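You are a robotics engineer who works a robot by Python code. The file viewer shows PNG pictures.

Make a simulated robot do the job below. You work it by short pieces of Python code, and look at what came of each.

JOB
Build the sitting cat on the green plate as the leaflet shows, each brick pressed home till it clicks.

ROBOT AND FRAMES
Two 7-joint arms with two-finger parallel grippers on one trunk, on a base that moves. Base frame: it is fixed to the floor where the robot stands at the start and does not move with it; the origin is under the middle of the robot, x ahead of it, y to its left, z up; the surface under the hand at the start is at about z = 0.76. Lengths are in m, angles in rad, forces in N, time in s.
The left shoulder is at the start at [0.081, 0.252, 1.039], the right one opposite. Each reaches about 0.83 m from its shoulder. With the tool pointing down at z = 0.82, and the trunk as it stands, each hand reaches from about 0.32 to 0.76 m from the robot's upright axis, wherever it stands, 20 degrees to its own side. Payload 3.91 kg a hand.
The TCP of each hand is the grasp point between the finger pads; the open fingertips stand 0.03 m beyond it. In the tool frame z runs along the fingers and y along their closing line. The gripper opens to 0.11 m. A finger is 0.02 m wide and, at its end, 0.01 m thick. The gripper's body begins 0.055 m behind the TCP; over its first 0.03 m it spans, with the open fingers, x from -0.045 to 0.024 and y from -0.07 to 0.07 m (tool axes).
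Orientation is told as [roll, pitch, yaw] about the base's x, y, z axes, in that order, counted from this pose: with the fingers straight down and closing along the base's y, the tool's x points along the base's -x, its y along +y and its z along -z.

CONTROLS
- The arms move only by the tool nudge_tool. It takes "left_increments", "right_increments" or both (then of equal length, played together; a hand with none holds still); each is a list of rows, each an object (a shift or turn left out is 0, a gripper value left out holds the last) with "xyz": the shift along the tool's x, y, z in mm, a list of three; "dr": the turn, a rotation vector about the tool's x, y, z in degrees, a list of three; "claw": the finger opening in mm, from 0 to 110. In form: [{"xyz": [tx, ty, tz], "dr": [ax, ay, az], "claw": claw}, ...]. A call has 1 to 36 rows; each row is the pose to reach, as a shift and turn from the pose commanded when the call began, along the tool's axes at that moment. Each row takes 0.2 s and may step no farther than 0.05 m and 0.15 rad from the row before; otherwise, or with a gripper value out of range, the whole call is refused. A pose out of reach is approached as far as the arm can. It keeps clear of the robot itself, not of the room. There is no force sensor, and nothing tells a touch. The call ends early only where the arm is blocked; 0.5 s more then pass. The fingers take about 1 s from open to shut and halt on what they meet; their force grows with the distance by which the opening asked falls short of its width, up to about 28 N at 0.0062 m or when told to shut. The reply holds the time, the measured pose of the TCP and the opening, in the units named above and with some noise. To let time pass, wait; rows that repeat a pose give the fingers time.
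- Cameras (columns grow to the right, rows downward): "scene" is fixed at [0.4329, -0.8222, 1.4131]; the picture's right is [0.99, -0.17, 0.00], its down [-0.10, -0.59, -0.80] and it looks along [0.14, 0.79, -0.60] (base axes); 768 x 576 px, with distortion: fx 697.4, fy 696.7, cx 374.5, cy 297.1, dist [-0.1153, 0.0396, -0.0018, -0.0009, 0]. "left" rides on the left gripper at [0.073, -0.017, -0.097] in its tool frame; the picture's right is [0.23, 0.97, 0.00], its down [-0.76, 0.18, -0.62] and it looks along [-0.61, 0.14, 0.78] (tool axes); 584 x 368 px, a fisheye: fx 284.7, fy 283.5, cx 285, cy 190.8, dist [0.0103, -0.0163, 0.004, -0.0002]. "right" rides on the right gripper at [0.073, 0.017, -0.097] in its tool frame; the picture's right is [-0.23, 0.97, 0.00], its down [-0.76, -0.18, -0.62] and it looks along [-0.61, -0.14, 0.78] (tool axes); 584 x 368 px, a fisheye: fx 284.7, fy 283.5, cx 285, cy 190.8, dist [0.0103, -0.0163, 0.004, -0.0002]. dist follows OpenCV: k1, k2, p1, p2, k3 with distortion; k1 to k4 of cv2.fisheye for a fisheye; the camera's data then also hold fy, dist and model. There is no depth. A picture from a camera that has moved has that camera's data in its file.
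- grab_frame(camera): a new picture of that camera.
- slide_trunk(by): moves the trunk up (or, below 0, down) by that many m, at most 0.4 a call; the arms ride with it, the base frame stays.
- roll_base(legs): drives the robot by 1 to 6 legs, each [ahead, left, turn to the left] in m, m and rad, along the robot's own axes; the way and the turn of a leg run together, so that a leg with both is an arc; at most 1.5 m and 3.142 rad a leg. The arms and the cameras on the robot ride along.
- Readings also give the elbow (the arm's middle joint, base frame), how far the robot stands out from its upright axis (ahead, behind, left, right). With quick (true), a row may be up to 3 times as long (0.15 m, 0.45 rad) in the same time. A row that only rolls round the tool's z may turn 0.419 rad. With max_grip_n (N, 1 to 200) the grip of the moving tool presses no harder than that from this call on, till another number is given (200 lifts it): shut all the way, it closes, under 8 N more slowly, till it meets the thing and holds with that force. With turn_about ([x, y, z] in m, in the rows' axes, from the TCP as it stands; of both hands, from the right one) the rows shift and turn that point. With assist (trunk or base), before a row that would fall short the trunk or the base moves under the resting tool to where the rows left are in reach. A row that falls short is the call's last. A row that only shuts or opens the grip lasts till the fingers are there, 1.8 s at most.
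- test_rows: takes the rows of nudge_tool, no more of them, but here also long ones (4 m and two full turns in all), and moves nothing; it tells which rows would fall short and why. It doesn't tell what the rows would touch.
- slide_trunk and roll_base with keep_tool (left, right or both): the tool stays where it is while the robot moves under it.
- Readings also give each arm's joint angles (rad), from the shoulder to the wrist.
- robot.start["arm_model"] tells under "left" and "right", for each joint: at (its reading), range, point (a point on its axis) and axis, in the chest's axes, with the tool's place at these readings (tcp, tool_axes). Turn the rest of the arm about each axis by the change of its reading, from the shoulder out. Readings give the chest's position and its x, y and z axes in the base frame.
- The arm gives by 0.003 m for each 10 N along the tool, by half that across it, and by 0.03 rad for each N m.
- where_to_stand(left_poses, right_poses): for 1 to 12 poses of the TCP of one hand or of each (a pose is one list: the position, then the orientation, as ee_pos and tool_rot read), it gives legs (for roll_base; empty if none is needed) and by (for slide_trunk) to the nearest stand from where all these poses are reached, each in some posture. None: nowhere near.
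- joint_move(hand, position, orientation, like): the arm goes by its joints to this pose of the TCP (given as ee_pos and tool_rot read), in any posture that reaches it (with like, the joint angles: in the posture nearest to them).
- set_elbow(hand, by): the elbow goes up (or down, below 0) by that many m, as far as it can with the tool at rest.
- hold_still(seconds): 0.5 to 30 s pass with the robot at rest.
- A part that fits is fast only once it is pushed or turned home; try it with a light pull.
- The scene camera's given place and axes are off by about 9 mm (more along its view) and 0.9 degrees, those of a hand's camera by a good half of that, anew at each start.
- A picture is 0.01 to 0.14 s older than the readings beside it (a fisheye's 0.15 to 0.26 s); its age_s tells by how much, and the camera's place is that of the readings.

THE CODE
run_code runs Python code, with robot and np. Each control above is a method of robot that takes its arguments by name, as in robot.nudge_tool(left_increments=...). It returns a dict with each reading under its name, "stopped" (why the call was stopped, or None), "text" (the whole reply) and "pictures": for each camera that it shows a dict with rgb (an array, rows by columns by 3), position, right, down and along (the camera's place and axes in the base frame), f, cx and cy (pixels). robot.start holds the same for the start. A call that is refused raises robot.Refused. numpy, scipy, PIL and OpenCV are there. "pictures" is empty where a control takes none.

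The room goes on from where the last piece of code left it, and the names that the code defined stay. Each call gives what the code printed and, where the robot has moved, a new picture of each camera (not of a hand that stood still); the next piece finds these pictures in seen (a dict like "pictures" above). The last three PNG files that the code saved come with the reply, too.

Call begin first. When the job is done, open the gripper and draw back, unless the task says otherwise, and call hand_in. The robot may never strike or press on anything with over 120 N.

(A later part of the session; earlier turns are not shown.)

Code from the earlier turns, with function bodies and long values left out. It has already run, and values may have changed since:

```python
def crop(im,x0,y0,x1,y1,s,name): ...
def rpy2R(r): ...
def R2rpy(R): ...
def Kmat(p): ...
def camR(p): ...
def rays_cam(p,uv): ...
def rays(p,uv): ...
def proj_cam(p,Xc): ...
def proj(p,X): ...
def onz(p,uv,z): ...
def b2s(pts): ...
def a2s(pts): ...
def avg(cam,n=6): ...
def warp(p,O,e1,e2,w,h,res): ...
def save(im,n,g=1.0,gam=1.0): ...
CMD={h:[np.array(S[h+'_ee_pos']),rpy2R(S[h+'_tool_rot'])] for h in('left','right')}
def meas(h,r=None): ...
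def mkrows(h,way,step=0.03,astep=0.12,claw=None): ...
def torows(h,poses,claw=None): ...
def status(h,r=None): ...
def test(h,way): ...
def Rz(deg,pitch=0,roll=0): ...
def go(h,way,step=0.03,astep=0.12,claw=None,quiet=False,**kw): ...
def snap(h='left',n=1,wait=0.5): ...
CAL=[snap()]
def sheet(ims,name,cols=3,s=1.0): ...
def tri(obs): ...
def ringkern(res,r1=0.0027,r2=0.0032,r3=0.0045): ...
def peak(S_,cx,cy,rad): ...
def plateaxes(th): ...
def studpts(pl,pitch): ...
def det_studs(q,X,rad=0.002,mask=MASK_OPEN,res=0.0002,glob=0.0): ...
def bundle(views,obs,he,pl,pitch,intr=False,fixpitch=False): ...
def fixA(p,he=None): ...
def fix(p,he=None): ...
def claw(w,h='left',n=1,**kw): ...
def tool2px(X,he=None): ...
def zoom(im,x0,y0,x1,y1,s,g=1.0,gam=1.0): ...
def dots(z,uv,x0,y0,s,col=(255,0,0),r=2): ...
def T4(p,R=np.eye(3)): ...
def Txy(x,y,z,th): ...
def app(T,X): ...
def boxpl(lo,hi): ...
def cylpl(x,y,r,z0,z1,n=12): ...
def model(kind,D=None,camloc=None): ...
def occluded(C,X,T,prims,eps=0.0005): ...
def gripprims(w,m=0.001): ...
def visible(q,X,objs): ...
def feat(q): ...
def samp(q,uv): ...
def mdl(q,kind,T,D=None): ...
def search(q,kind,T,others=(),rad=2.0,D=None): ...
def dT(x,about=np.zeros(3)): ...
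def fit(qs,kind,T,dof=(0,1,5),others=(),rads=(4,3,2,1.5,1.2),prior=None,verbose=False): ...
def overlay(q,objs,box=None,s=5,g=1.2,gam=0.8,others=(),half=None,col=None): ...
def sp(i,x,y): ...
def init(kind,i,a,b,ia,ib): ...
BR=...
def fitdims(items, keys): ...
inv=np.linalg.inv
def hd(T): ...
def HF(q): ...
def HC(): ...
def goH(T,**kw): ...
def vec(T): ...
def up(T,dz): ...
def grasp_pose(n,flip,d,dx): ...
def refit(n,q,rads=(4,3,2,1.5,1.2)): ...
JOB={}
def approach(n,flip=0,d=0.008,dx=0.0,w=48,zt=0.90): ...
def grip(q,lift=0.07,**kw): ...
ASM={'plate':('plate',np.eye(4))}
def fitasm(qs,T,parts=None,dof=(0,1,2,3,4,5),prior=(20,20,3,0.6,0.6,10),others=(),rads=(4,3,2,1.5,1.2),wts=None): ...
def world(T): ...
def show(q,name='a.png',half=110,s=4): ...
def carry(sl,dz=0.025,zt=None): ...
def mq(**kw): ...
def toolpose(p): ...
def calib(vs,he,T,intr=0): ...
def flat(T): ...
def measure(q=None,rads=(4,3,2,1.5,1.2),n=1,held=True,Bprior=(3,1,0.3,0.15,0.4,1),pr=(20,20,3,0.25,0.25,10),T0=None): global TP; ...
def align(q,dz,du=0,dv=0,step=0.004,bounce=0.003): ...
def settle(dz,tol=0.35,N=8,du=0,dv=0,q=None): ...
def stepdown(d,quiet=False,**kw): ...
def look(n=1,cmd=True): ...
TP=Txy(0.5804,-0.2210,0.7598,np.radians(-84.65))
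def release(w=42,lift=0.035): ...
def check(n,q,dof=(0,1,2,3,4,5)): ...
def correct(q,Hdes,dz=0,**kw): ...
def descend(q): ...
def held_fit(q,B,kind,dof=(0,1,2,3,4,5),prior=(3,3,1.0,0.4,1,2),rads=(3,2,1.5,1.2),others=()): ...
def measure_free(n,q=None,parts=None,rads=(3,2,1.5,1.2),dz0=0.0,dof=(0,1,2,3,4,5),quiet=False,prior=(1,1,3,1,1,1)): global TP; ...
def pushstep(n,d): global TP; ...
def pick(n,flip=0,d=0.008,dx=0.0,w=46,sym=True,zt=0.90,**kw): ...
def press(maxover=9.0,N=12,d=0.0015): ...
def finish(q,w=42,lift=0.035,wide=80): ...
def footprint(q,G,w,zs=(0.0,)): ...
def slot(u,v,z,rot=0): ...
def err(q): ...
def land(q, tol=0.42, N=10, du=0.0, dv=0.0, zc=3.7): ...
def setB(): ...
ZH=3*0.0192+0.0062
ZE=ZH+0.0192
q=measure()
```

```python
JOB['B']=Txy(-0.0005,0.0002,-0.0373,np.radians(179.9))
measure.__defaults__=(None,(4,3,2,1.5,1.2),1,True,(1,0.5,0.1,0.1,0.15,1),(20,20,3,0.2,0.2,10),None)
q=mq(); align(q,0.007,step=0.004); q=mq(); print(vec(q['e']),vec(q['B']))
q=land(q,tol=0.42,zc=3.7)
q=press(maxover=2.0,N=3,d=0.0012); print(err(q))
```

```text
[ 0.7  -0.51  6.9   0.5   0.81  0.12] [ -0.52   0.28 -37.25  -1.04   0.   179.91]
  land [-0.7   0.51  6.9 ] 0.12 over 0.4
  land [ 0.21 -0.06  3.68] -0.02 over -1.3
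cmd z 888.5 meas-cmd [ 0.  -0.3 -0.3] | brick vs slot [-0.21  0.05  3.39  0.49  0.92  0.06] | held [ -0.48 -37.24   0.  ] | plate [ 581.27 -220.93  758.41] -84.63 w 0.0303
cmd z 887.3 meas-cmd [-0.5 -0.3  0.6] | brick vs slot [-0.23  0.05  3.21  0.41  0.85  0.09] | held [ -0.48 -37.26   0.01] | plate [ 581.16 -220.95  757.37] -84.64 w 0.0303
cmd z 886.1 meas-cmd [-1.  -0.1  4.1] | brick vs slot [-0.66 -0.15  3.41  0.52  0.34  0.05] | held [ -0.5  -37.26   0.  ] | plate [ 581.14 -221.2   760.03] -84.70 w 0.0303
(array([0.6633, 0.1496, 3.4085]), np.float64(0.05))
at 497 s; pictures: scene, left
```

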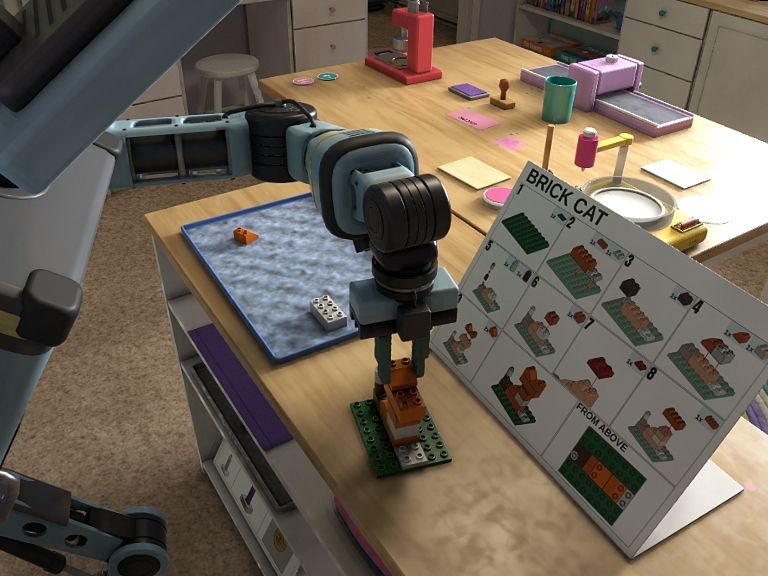

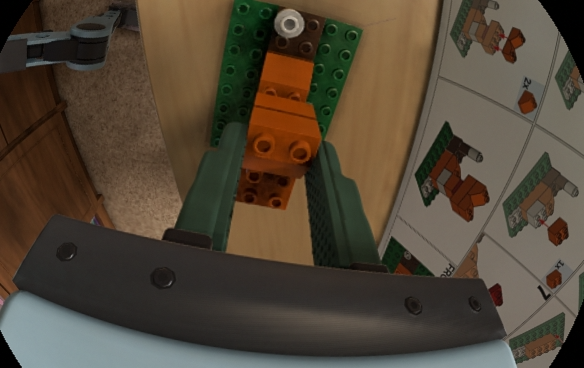

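```python
for i in range(7):
    q=stepdown(0.0013)
    if (q['P'][2]-CMD['left'][0][2])*1000>7.2: break
show(q)
```

```text
cmd z 884.8 meas-cmd [-1.  -0.1  5. ] | brick vs slot [-0.2   0.05  2.78  0.33  0.86 -0.  ] | held [ -0.48 -37.26   0.01] | plate [ 581.   -220.95  760.26] -84.68 w 0.0303
cmd z 883.5 meas-cmd [-0.5 -0.5  2.4] | brick vs slot [-0.27  0.06  0.73  0.39  0.62 -0.06] | held [ -0.56 -37.23   0.01] | plate [ 581.06 -221.    758.45] -84.63 w 0.0303
cmd z 882.2 meas-cmd [ 0.3 -1.5  4.3] | brick vs slot [-0.28  0.05  0.06  0.41  0.63  0.01] | held [ -0.56 -37.21   0.01] | plate [ 581.08 -221.03  759.73] -84.64 w 0.0303
cmd z 880.9 meas-cmd [ 0.3 -1.5  5.6] | brick vs slot [-0.07  0.09  0.29  0.4   0.54 -0.08] | held [ -0.74 -36.96   0.01] | plate [ 581.07 -220.99  759.75] -84.64 w 0.0303
cmd z 879.6 meas-cmd [ 0.3 -1.5  6.9] | brick vs slot [-0.28  0.06 -0.    0.38  0.66 -0.09] | held [ -0.53 -37.23   0.01] | plate [ 581.06 -220.99  759.78] -84.64 w 0.0303
cmd z 878.3 meas-cmd [ 0.2 -1.5  8.2] | brick vs slot [-0.26  0.05  0.04  0.37  0.7   0.01] | held [ -0.54 -37.22   0.01] | plate [ 581.03 -220.97  759.75] -84.63 w 0.0303
at 503 s; pictures: scene, left, a.png
```

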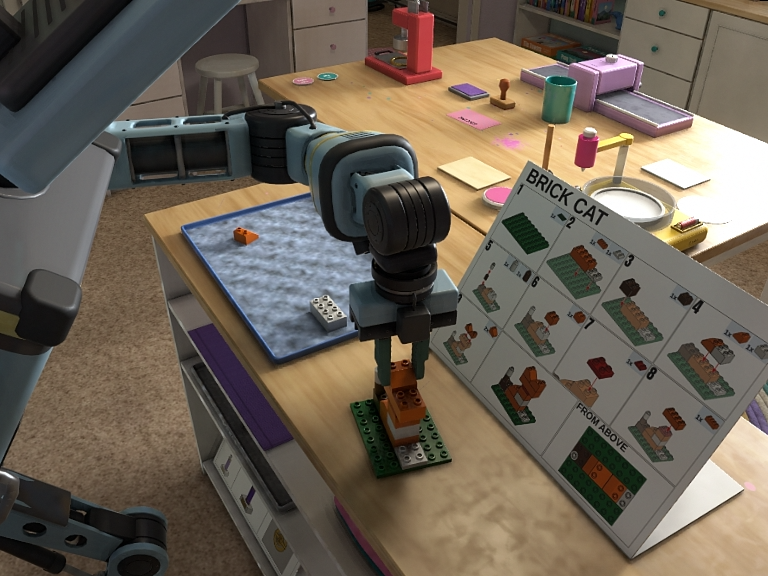

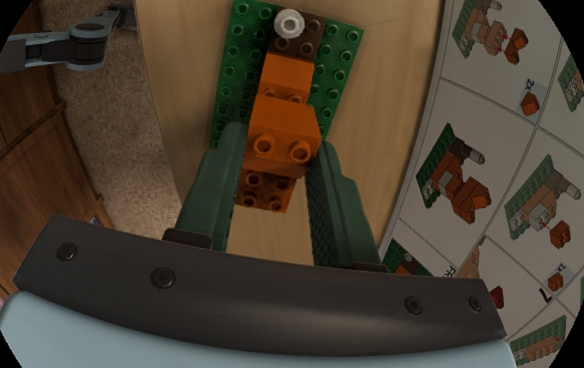

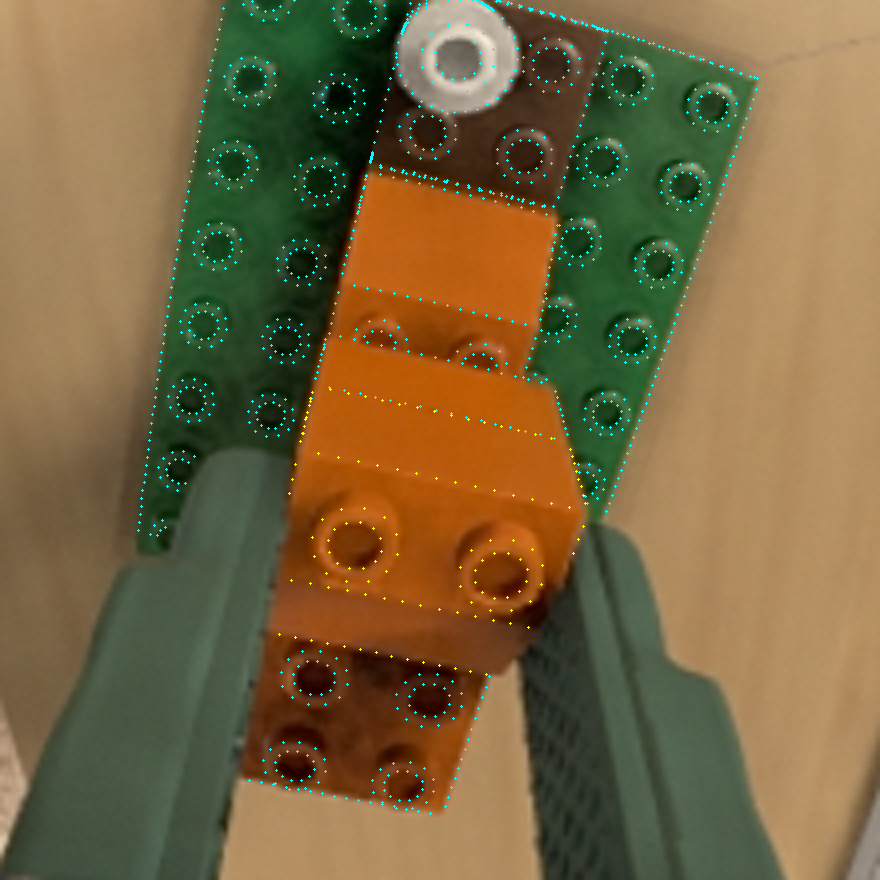

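```python
q=finish(q)
q=pick('s2',flip=0,d=0.0065,dx=-0.001,zt=0.96,sym=False)
setB()
carry(slot(5.5,2.5,ZE,rot=0),dz=0.03)
q=measure(); show(q)
```

```text
s3 vs slot [ 0.42  0.14  1.64 -0.15  0.47  0.16] 0.307 161 plate [ 581.46 -220.9   759.06] -84.65 0.391 hand [-0.72  0.38 72.14] read-cmd z -0.7
left t 512.1 pos [0.4085 0.2906 0.8262] rot [ 0.     0.    -2.389] w 0.0454 err mm [-0.9 -1.1 -1.8] deg [0.   0.   0.29] stop None
s2 {'n': 149, 'w': np.float64(119.7), 'rms': np.float64(0.412), 'x': array([-0.72, -0.28,  0.34])}
hand vs grasp [ 0.72  0.28 28.    0.    0.   -0.2 ]
s2 {'n': 147, 'w': np.float64(116.5), 'rms': np.float64(0.361), 'x': array([-0.31, -0.91,  0.25])}
free-height fit z 763.22 read-cmd [-0.3 -0.8 -1.1]
s2 {'n': 166, 'w': np.float64(129.2), 'rms': np.float64(0.365), 'x': array([0.6 , 0.71, 0.04])}
hand vs grasp [-0.6  -0.71  0.    0.    0.   -0.02] read-cmd [ 0.3 -0.4  0.3]
before [  1.6    0.71 -36.5    0.     0.     0.02]
width 0.0304
shut [  1.84   0.3  -36.87   0.03   0.19   0.1 ] {'n': 111.0, 'w': 80.8, 'rms': 0.322}
left t 518.5 pos [0.4085 0.2927 0.8759] rot [ 0.002  0.002 -2.389] w 0.0304 err mm [-0.9 -0.6 -0.1] deg [-0.01 -0.16 -0.05] stop None
lifted [  1.69   0.37 -37.11   0.07   1.29   0.1 ] {'n': 111.0, 'w': 76.4, 'rms': 0.363} 0.0304
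B [  1.54   0.37 -36.81   0.     0.     0.1 ]
left t 524.9 pos [ 0.5842 -0.2522  0.9173] rot [ 0.002 -0.001 -1.477] w 0.0304 err mm [ 0.3 -0.9  0.8] deg [-0.05 -0.12  0.02] stop None
plate [ 580.91 -220.64  759.33] hd -84.39 tilt [0.4  0.07] rms 0.37 n 1074 | held [  1.87   0.31 -36.86   0.     0.03  -0.23] 0.41
   brick vs slot [ 0.51  1.15 30.85 -0.39 -0.04 -0.49]
at 525 s; pictures: scene, left, b.png, a.png
```

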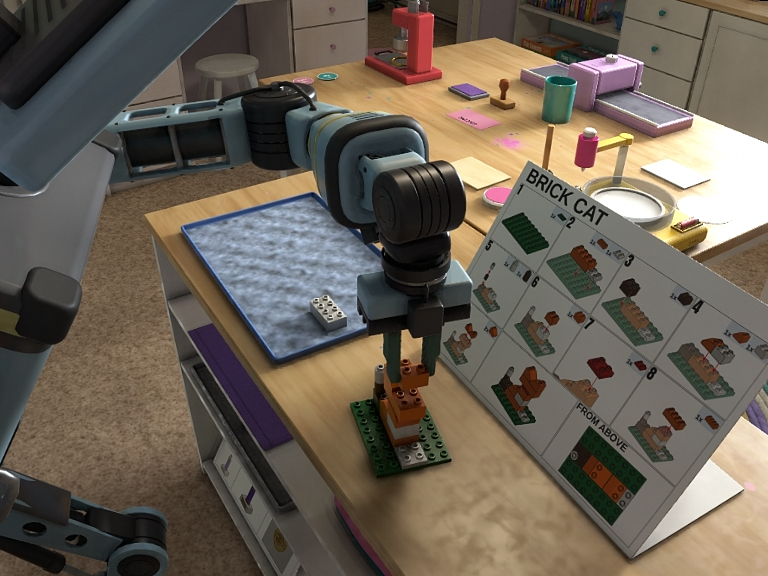

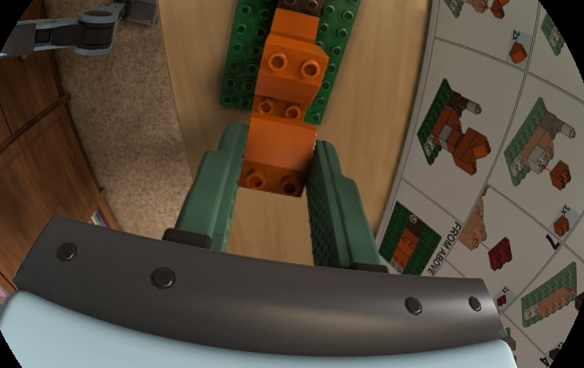

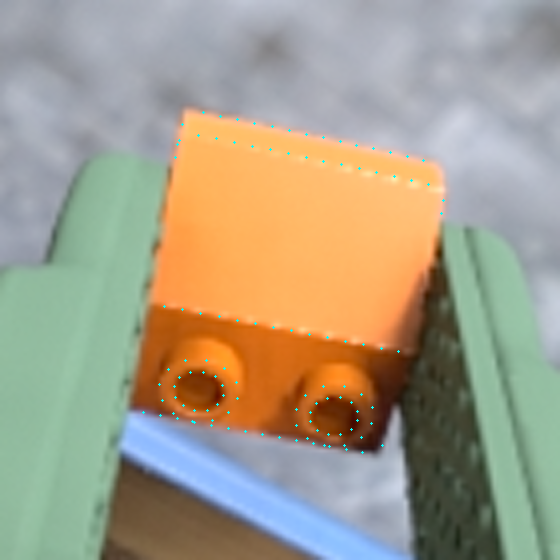

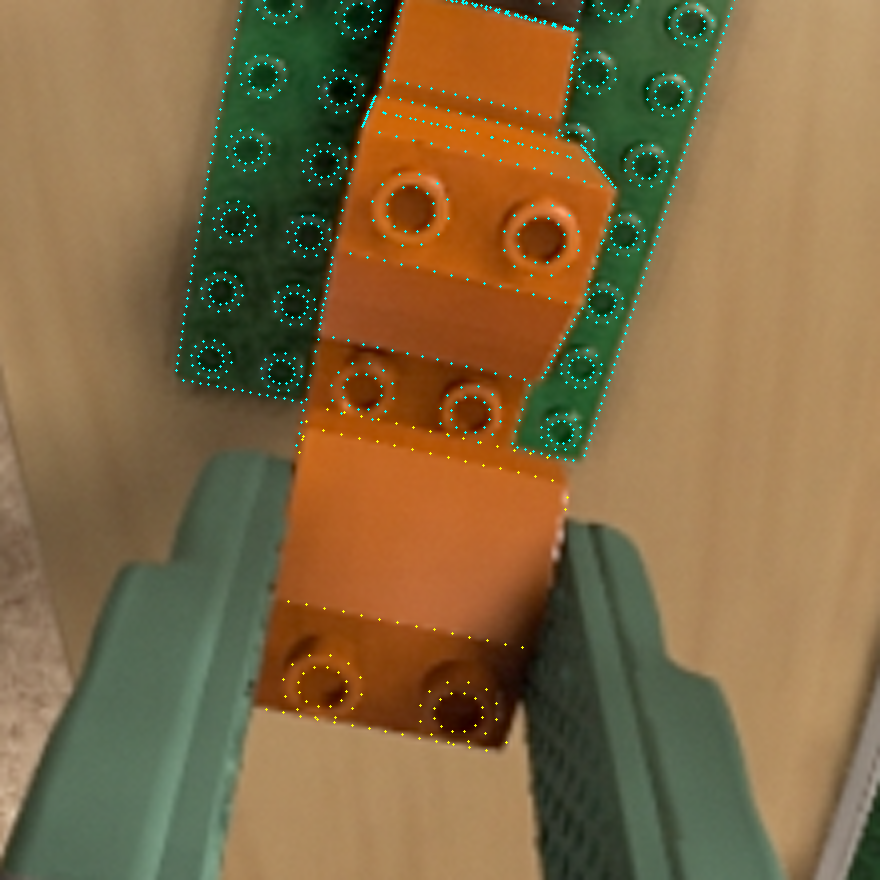

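```python
JOB['B']=Txy(0.0018,0.0003,-0.0368,0)
q=mq(); align(q,0.012,du=0.0016,step=0.004); q=mq(); print(vec(q['e']),vec(q['B']))
align(q,0.0058,du=0.0014,step=0.003); q=mq(); print(vec(q['e']),vec(q['B']))
q=land(q,tol=0.4,zc=3.6,du=0.2)
q=press(maxover=2.5,N=4,d=0.0012)
```

```text
[ 1.38 -0.8  11.71 -0.41 -0.02  0.15] [  1.87   0.26 -36.81  -0.     0.03  -0.14]
[ 1.66  0.17  5.29 -0.4  -0.06  0.19] [  1.87   0.25 -36.84  -0.     0.02  -0.08]
  land [1.66 0.17 5.29] 0.19 over 0.2
  land [0.3  0.55 3.51] 0.16 over -0.5
  land [ 0.19 -0.29  3.15] 0.06 over -0.2
cmd z 888.3 meas-cmd [-0.8 -0.3  0.5] | brick vs slot [ 0.28 -0.36  3.32  0.02 -0.24 -0.28] | held [  1.87 -36.83   0.03] | plate [ 580.82 -220.11  758.81] -84.35 w 0.0304
cmd z 887.1 meas-cmd [-0.8 -0.3  1.7] | brick vs slot [ 0.53  0.09  2.68 -0.28 -0.13 -0.37] | held [  1.88 -36.83   0.03] | plate [ 580.88 -220.03  759.88] -84.35 w 0.0304
cmd z 885.9 meas-cmd [-1.2  0.7  3.5] | brick vs slot [ 0.54  0.08  2.33 -0.23 -0.2  -0.29] | held [  1.89 -36.83   0.03] | plate [ 580.8  -219.92  760.87] -84.38 w 0.0304
at 536 s; pictures: scene, left
```

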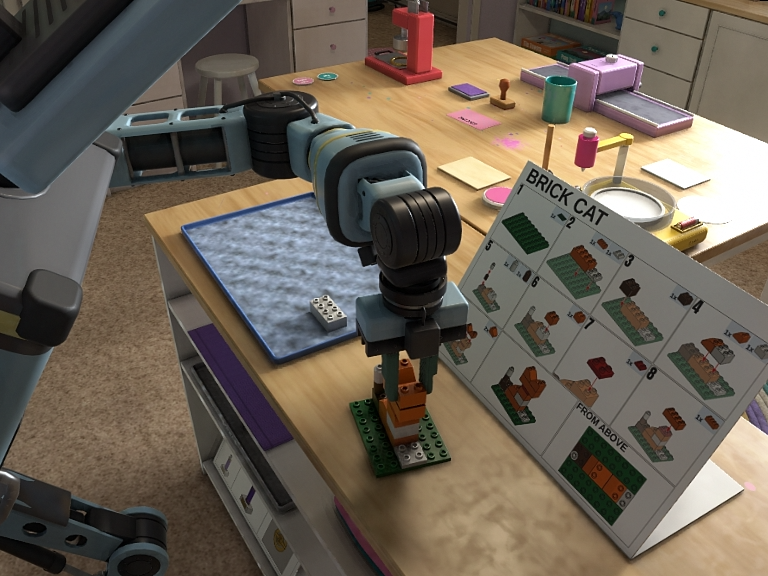

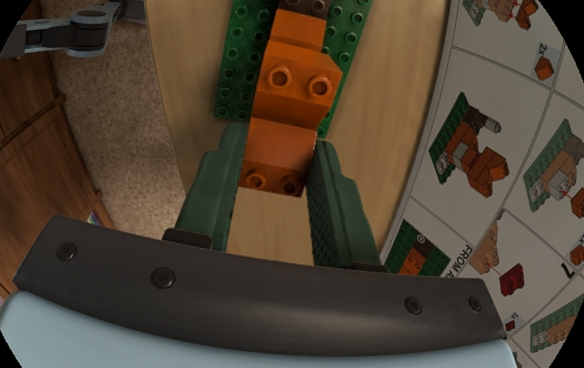

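```python
for i in range(8):
    q=stepdown(0.0013)
    if (q['P'][2]-CMD['left'][0][2])*1000>7.4: break
show(q)
```

```text
cmd z 884.6 meas-cmd [-1.2  0.7  4.6] | brick vs slot [ 0.53  0.1   2.15 -0.21 -0.24 -0.26] | held [  1.87 -36.83   0.02] | plate [ 580.75 -219.86  760.87] -84.37 w 0.0304
cmd z 883.3 meas-cmd [-1.2  0.6  5.7] | brick vs slot [ 0.54  0.09  2.07 -0.18 -0.26 -0.21] | held [  1.88 -36.83   0.02] | plate [ 580.69 -219.83  760.76] -84.38 w 0.0304
cmd z 882.0 meas-cmd [-0.5  0.6  5. ] | brick vs slot [ 0.58  0.09  1.39 -0.16 -0.27 -0.28] | held [  1.88 -36.84   0.02] | plate [ 580.66 -219.78  759.44] -84.37 w 0.0304
cmd z 880.7 meas-cmd [-0.8 -0.4  5.1] | brick vs slot [ 0.6   0.1   0.07 -0.18 -0.28 -0.18] | held [  1.91 -36.83   0.02] | plate [ 580.68 -219.79  759.58] -84.38 w 0.0304
cmd z 879.4 meas-cmd [-1.2 -0.2  5.3] | brick vs slot [ 0.55  0.09 -0.83 -0.22 -0.25 -0.26] | held [  1.87 -36.82   0.03] | plate [ 580.76 -219.83  759.37] -84.40 w 0.0304
cmd z 878.1 meas-cmd [-1.3 -0.2  6.6] | brick vs slot [ 0.55  0.07 -0.86 -0.23 -0.24 -0.23] | held [  1.86 -36.81   0.03] | plate [ 580.77 -219.83  759.4 ] -84.41 w 0.0304
cmd z 876.8 meas-cmd [-1.3 -0.3  7.8] | brick vs slot [ 0.57  0.08 -0.89 -0.23 -0.24 -0.26] | held [  1.88 -36.82   0.03] | plate [ 580.77 -219.83  759.33] -84.39 w 0.0304
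at 542 s; pictures: scene, left, a.png
```

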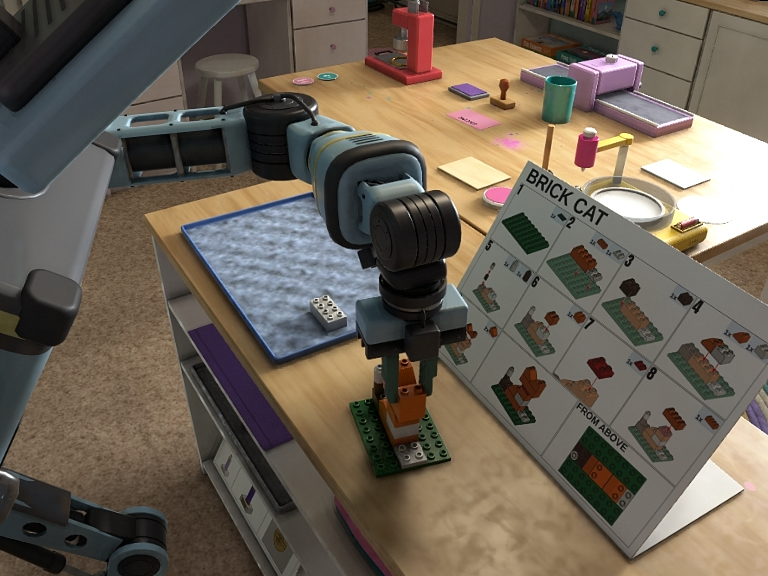

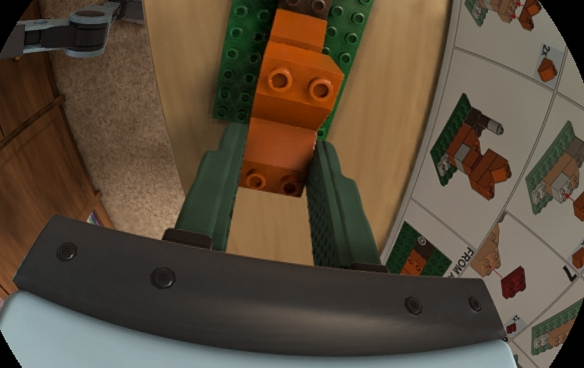

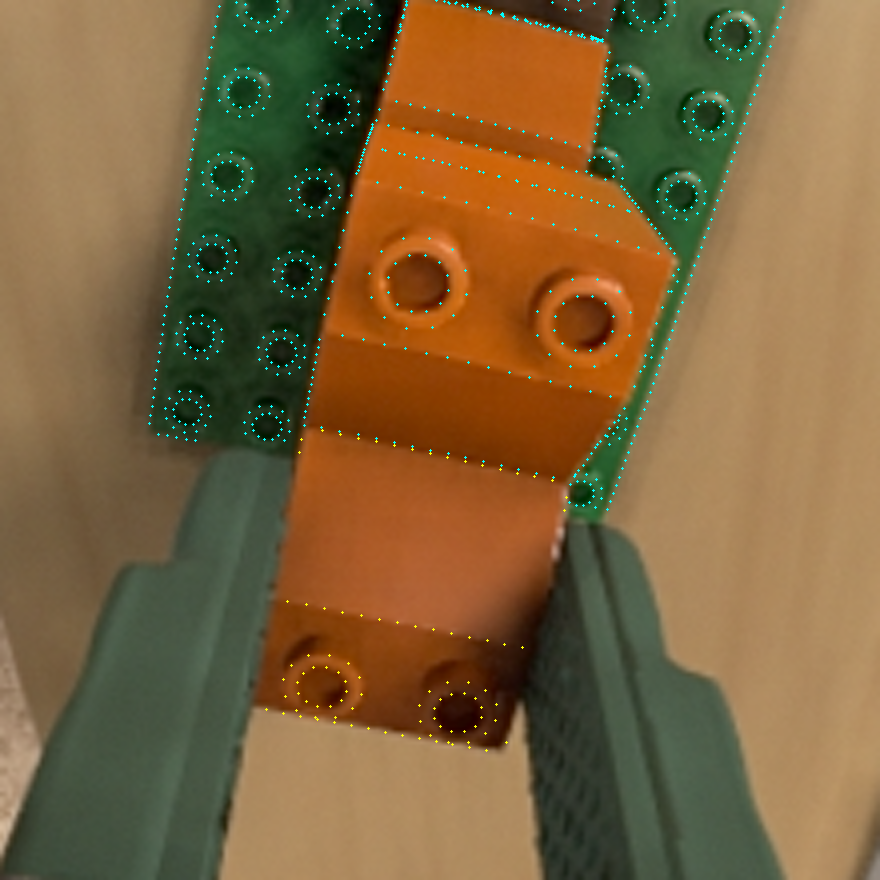

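```python
q=finish(q,lift=0.05,wide=110); show(q,'c.png')
for pit in(-25,-35,-45):
    print(pit); test('left',[([0.50,-0.23,0.95],Rz(-40)),([0.50,-0.22,0.93],Rz(5,pit/2)),([0.505,-0.225,0.85],Rz(5,pit))])
```

```text
s2 vs slot [ 1.21 -0.19 -3.01 -0.99 -0.03  0.04] 0.388 152 plate [ 580.55 -219.86  760.38] -83.93 0.391 hand [-1.96  0.21 84.1 ] read-cmd z -0.7
-25
every row is in reach
-35
every row is in reach
-45
every row is in reach
at 547 s; pictures: scene, left, c.png
```

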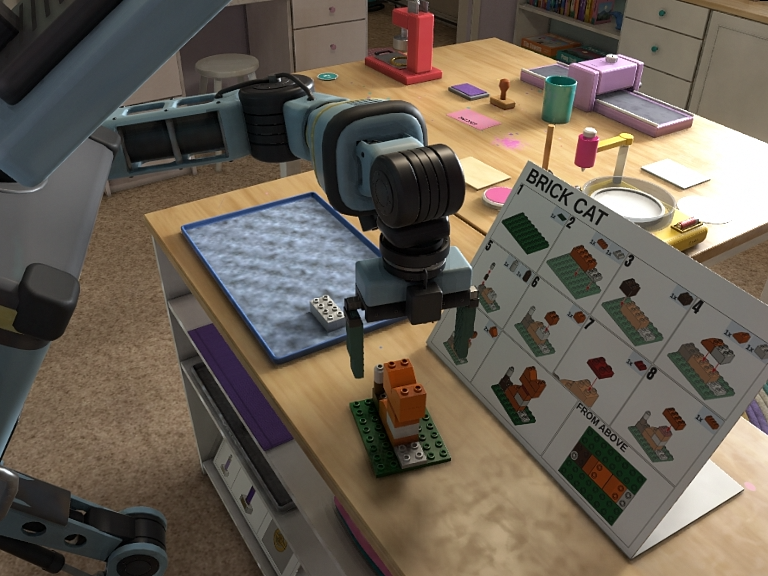

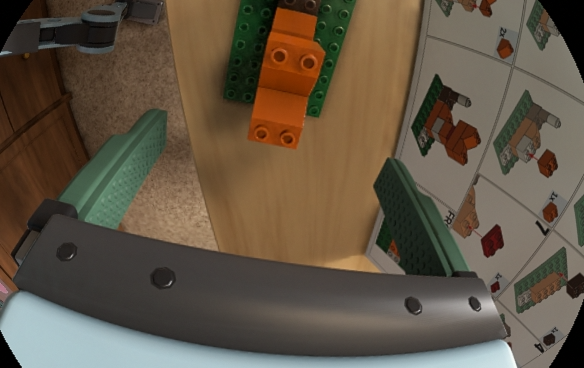

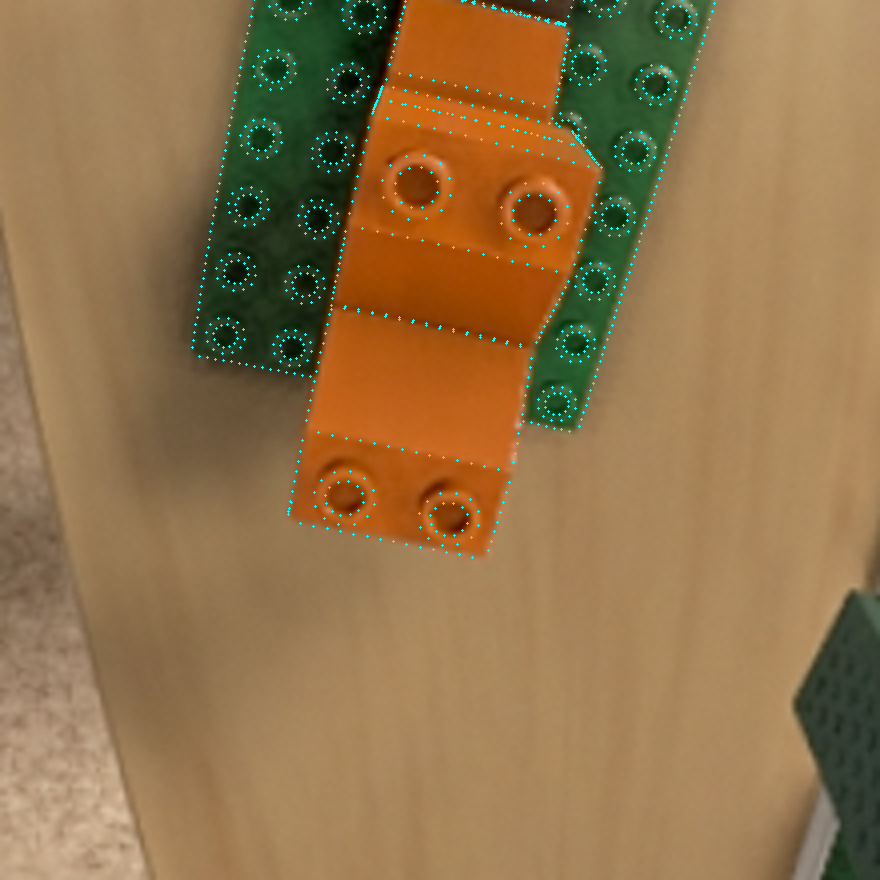

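```python
H=HC()
go('left',[([H[0,3],H[1,3],0.96],None),([0.50,-0.23,0.96],Rz(-40)),([0.495,-0.22,0.94],Rz(5,-22)),([0.505,-0.225,0.85],Rz(5,-45))],step=0.025)
qs1=look(n=4)
T,inf=fitasm([qs1],flat(TP),prior=(20,20,5,1,1,10),rads=(6,4,3,2,1.5,1.2)); print(inf); qs1['TP']=T
z=zoom(qs1['rgb'],150,0,430,260,5,1.7,0.75); save(z[::-1,::-1],'a.png')
z=overlay(qs1,world(T),box=(150,0,430,260),s=5,g=1.7,gam=0.75,col=[(0,255,255)]*20); save(z[::-1,::-1],'b.png')
```

```text
left t 551.6 pos [ 0.5033 -0.2253  0.8483] rot [ 0.002 -0.793  0.083] w 0.1098 err mm [-1.7 -0.3 -1.7] deg [ 0.12 -0.43 -0.16] stop None
{'n': 1663, 'rms': 0.478, 'x': array([-0.31,  0.32, -0.82, -0.58,  0.17,  0.12])}
at 552 s; pictures: scene, left, a.png, b.png
```

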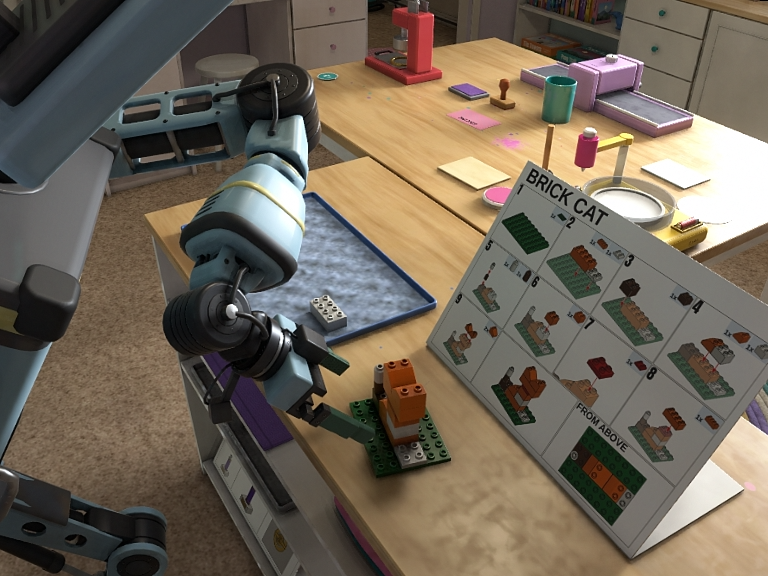

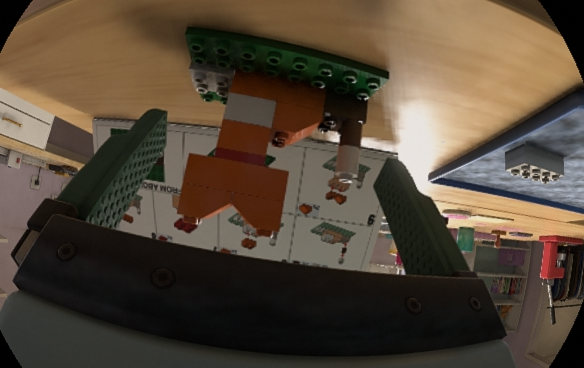

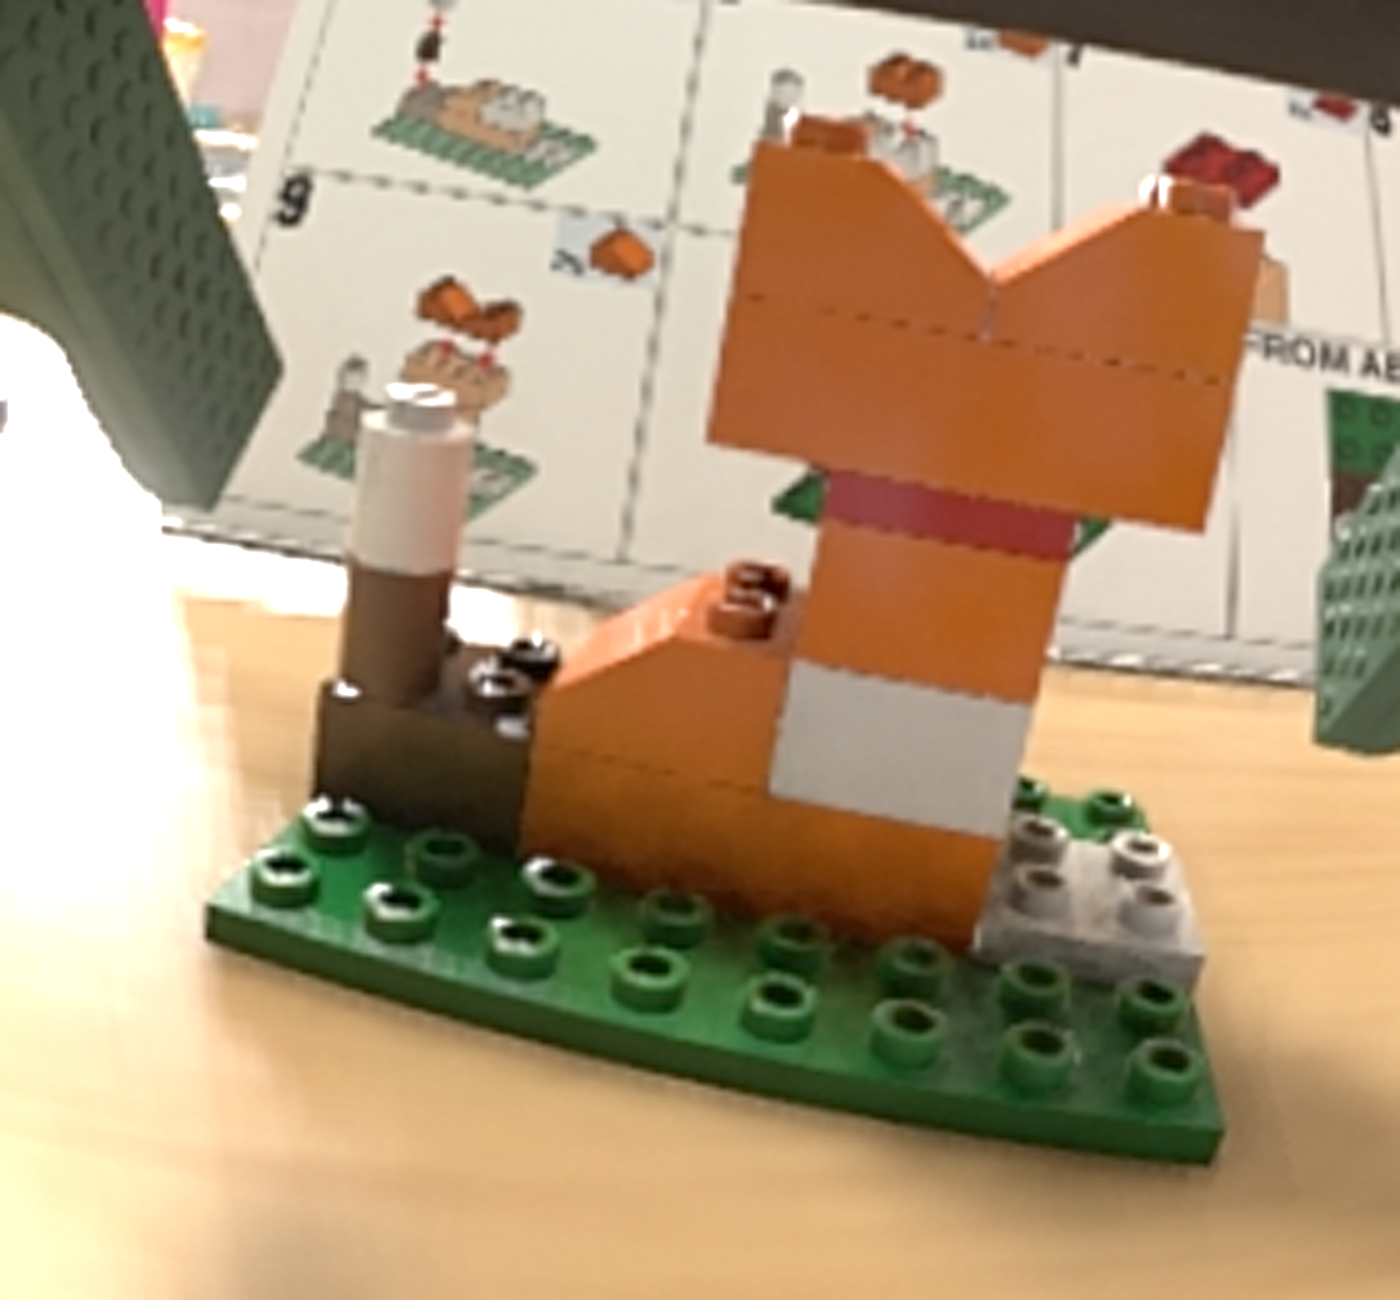

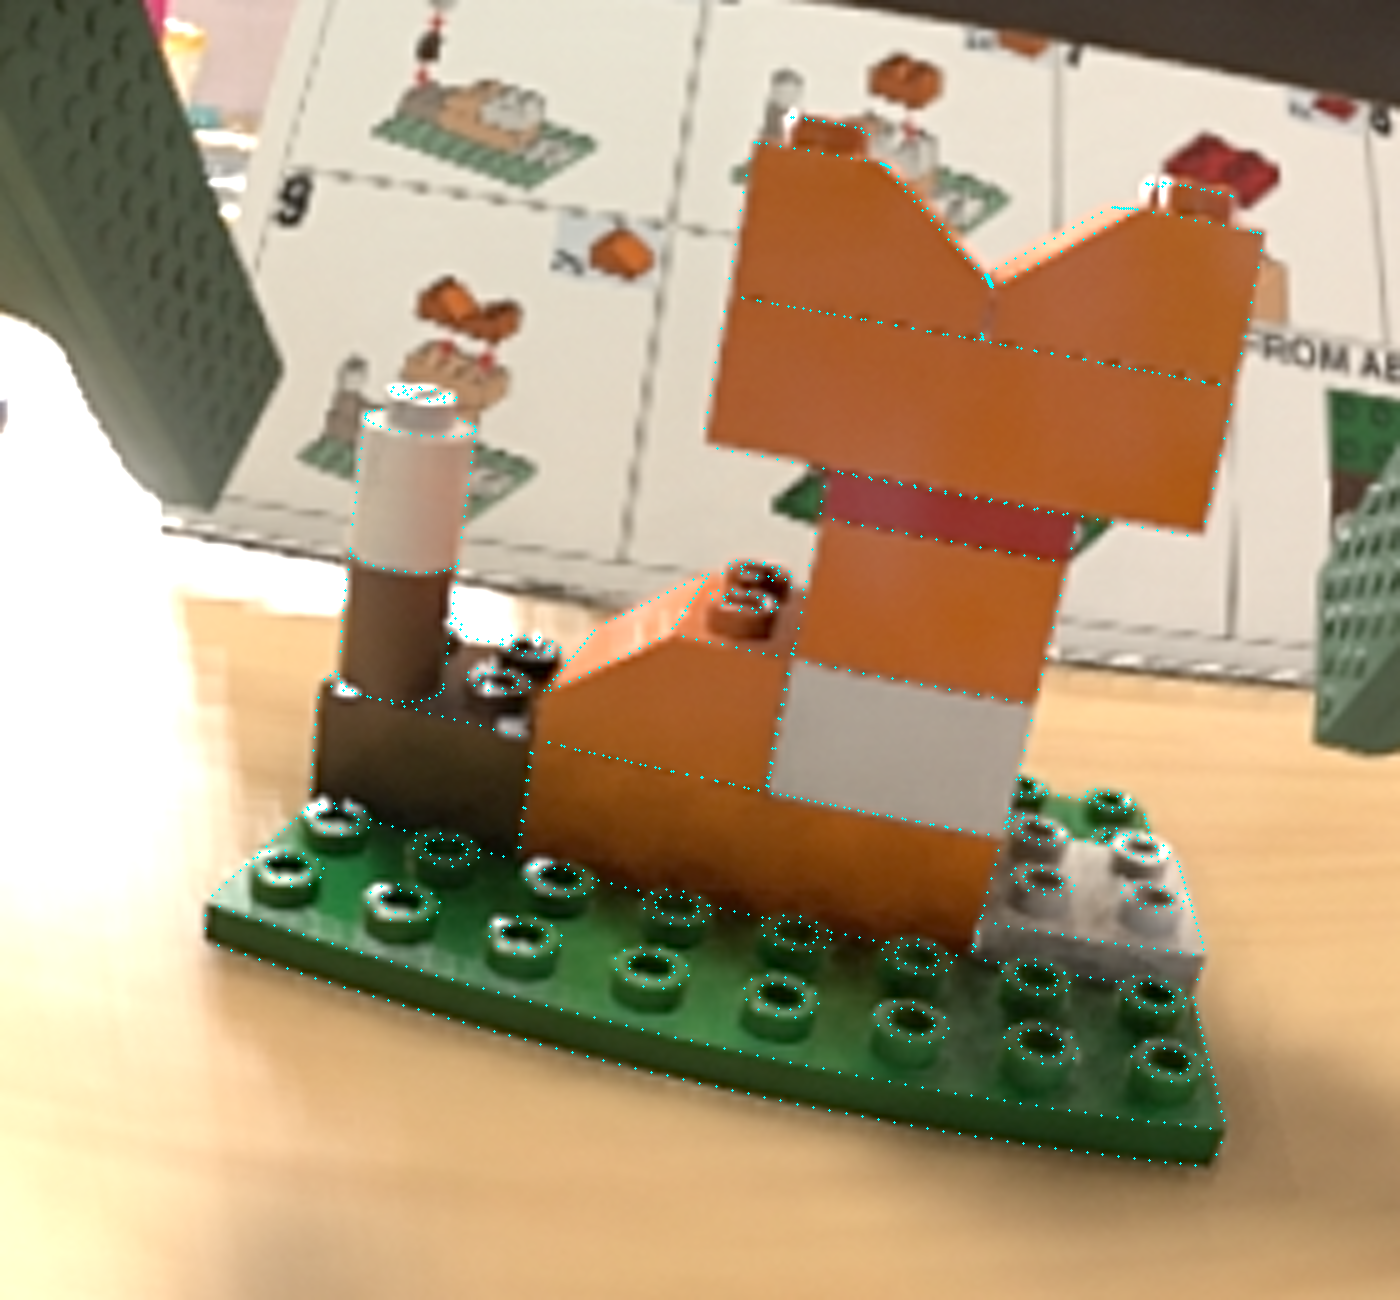

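```python
for n,(k,Tr) in ASM.items():
    if n=='plate': continue
    Tb,inf=fit([qs1],k,T@Tr,dof=(2,),rads=(2.5,2,1.5,1.2),others=[(ASM[m][0],T@ASM[m][1]) for m in ASM if m not in(n,'plate')])
    print(n,'dz mm',vec(inv(T@Tr)@Tb)[2],inf['n'])
q0=fix(CAL[0])
T00,inf=fit([q0],'plate',Txy(0.5605,-0.1395,0.76,np.radians(-85.3)),dof=(0,1,5),rads=(8,6,4,3,2,1.5,1.2)); print(inf,vec(T00),'now',vec(flat(TP)),np.linalg.norm(T00[:2,3]-TP[:2,3]))
save(overlay(q0,[('plate',T00)],s=3),'a.png')
```

```text
oa dz mm -0.16 80
wp dz mm 0.08 155
br dz mm -0.33 109
s1 dz mm -0.13 139
w22 dz mm -0.29 50
rb dz mm -0.2 54
rw dz mm -0.26 86
o22 dz mm -0.24 50
red dz mm 0.32 37
ob dz mm 0.46 80
s3 dz mm 0.0 100
s2 dz mm 0.1 108
{'n': 1444, 'w': np.float64(440.2), 'rms': np.float64(0.521), 'x': array([1.94, 0.4 , 1.4 ])} [ 561.05 -141.4   760.      0.      0.    -84.5 ] now [ 580.55 -219.86  760.38    0.      0.    -83.93] 0.08084844490672204
at 552 s; pictures: a.png
```

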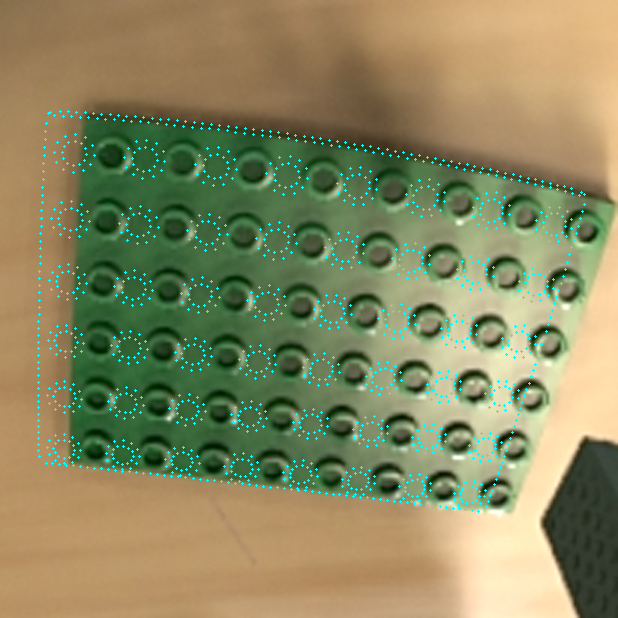

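```python
T00,inf=fit([q0],'plate',Txy(0.5615,-0.1340,0.76,np.radians(-85.0)),dof=(0,1,5),rads=(4,3,2,1.5,1.2)); print(inf,vec(T00),'now',vec(flat(TP)),np.linalg.norm(T00[:2,3]-TP[:2,3]))
save(overlay(q0,[('plate',T00)],s=3),'a.png')
```

```text
{'n': 1444, 'w': np.float64(1035.8), 'rms': np.float64(0.34), 'x': array([-1.25, -1.1 ,  0.75])} [ 560.3  -132.85  760.      0.      0.    -84.57] now [ 580.55 -219.86  760.38    0.      0.    -83.93] 0.08933825559404698
at 552 s; pictures: a.png
```

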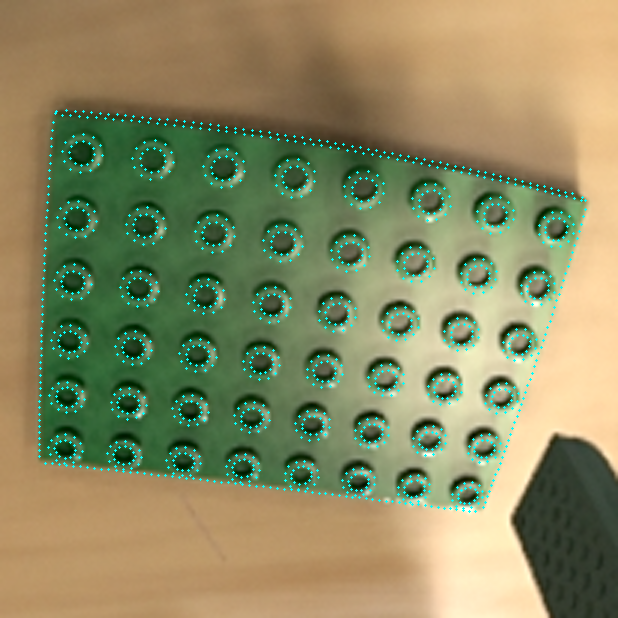

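```python
TPs=flat(TP); TPs[2,3]=0.76
G=TPs@slot(4.5,2.5,ZH)@T4([0,0,0.035])
go('left',[([0.495,-0.22,0.94],Rz(5,-22)),([0.50,-0.23,0.96],Rz(-40))],step=0.025,quiet=True)
goH([Txy(G[0,3],G[1,3],0.96,np.radians(hd(G))),up(G,0.055)],step=0.02,claw=48)
q=measure(held=False,T0=TPs)
G=flat(TP@slot(4.5,2.5,ZH)@T4([0,0,0.035]))
goH([up(G,0.04),G],step=0.006)
q=measure(held=False); print('hand vs head',vec(inv(TP@slot(4.5,2.5,ZH))@HF(q))); show(q)
```

```text
left t 557.1 pos [ 0.5822 -0.235   0.9211] rot [ 0.007  0.001 -1.467] w 0.0479 err mm [-0.   0.8  0.8] deg [ 0.1  -0.39 -0.12] stop None
plate [ 580.79 -220.9   759.57] hd -84.20 tilt [0.2  0.14] rms 0.40 n 1348
left t 560.0 pos [ 0.5821 -0.2374  0.8627] rot [ 0.007  0.001 -1.465] w 0.0479 err mm [ 0.  -0.3 -2.1] deg [ 0.1  -0.39  0.26] stop None
plate [ 580.79 -220.6   760.06] hd -84.44 tilt [0.2 0.2] rms 0.43 n 1160
hand vs head [ 0.21  0.05 34.52 -0.2  -0.2   0.24]
at 560 s; pictures: scene, left, a.png
```

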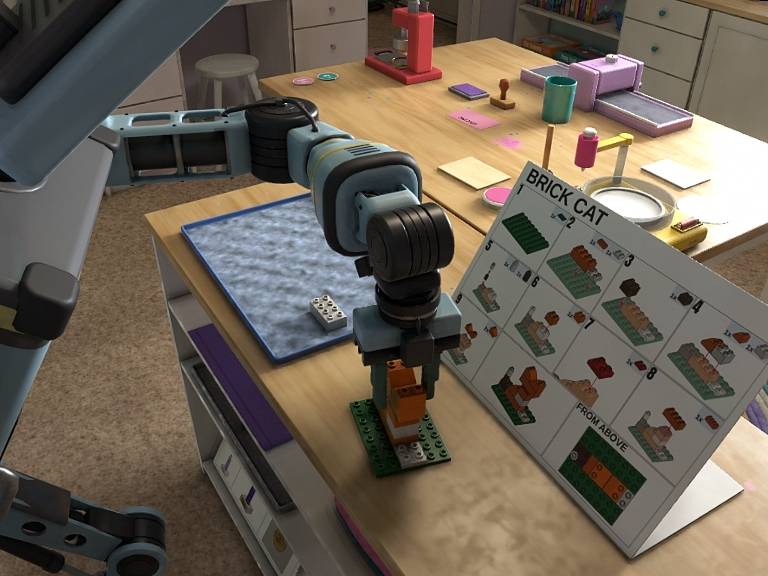

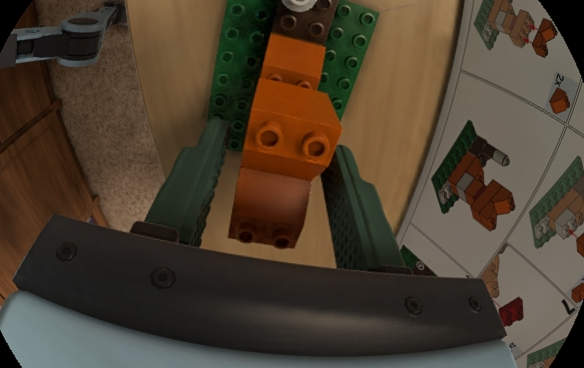

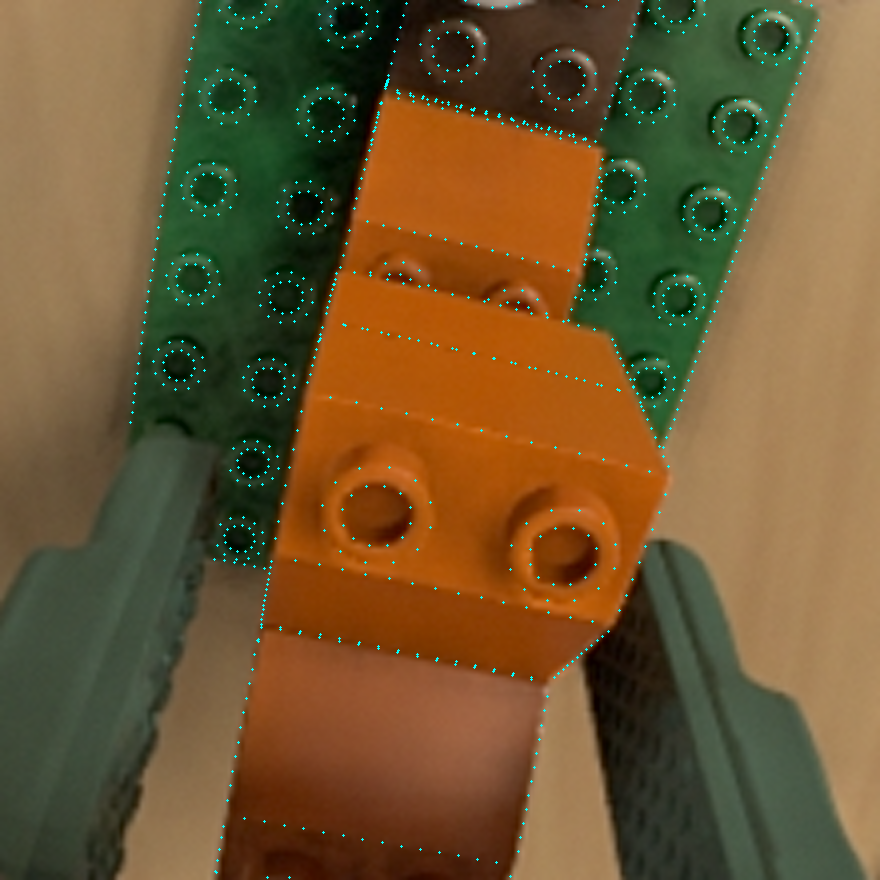

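```python
claw(36); print(claw(0,max_grip_n=14))
q=measure(held=False); rel0=inv(HF(q))@TP; print(vec(rel0))
Hgrip=HC()
goH([up(HC(),0.0035)],step=0.001)
q=look(); T,inf=fitasm([q],HF(q)@rel0,parts=['plate'],prior=(5,5,5,2,2,2),rads=(4,3,2,1.5,1.2)); print(inf,vec(inv(HF(q))@T),T[:3,3]); q['TP']=T; show(q)
```

```text
0.0315
plate [ 580.95 -220.57  760.  ] hd -84.41 tilt [0.22 0.22] rms 0.44 n 1108
[ -16.58    0.55 -104.83    0.22    0.22   -0.21]
left t 563.1 pos [ 0.5826 -0.2381  0.8691] rot [ 0.007  0.    -1.467] w 0.0315 err mm [ 0.5 -1.   0.8] deg [ 0.04 -0.4   0.15] stop None
{'n': 570, 'rms': 0.339, 'x': array([-0.06,  0.16, -0.17, -2.11,  0.12, -0.2 ])} [ -16.65    0.5  -104.99   -0.98    0.29   -0.32] [ 0.5809 -0.2205  0.7633]
at 564 s; pictures: scene, left, a.png
```

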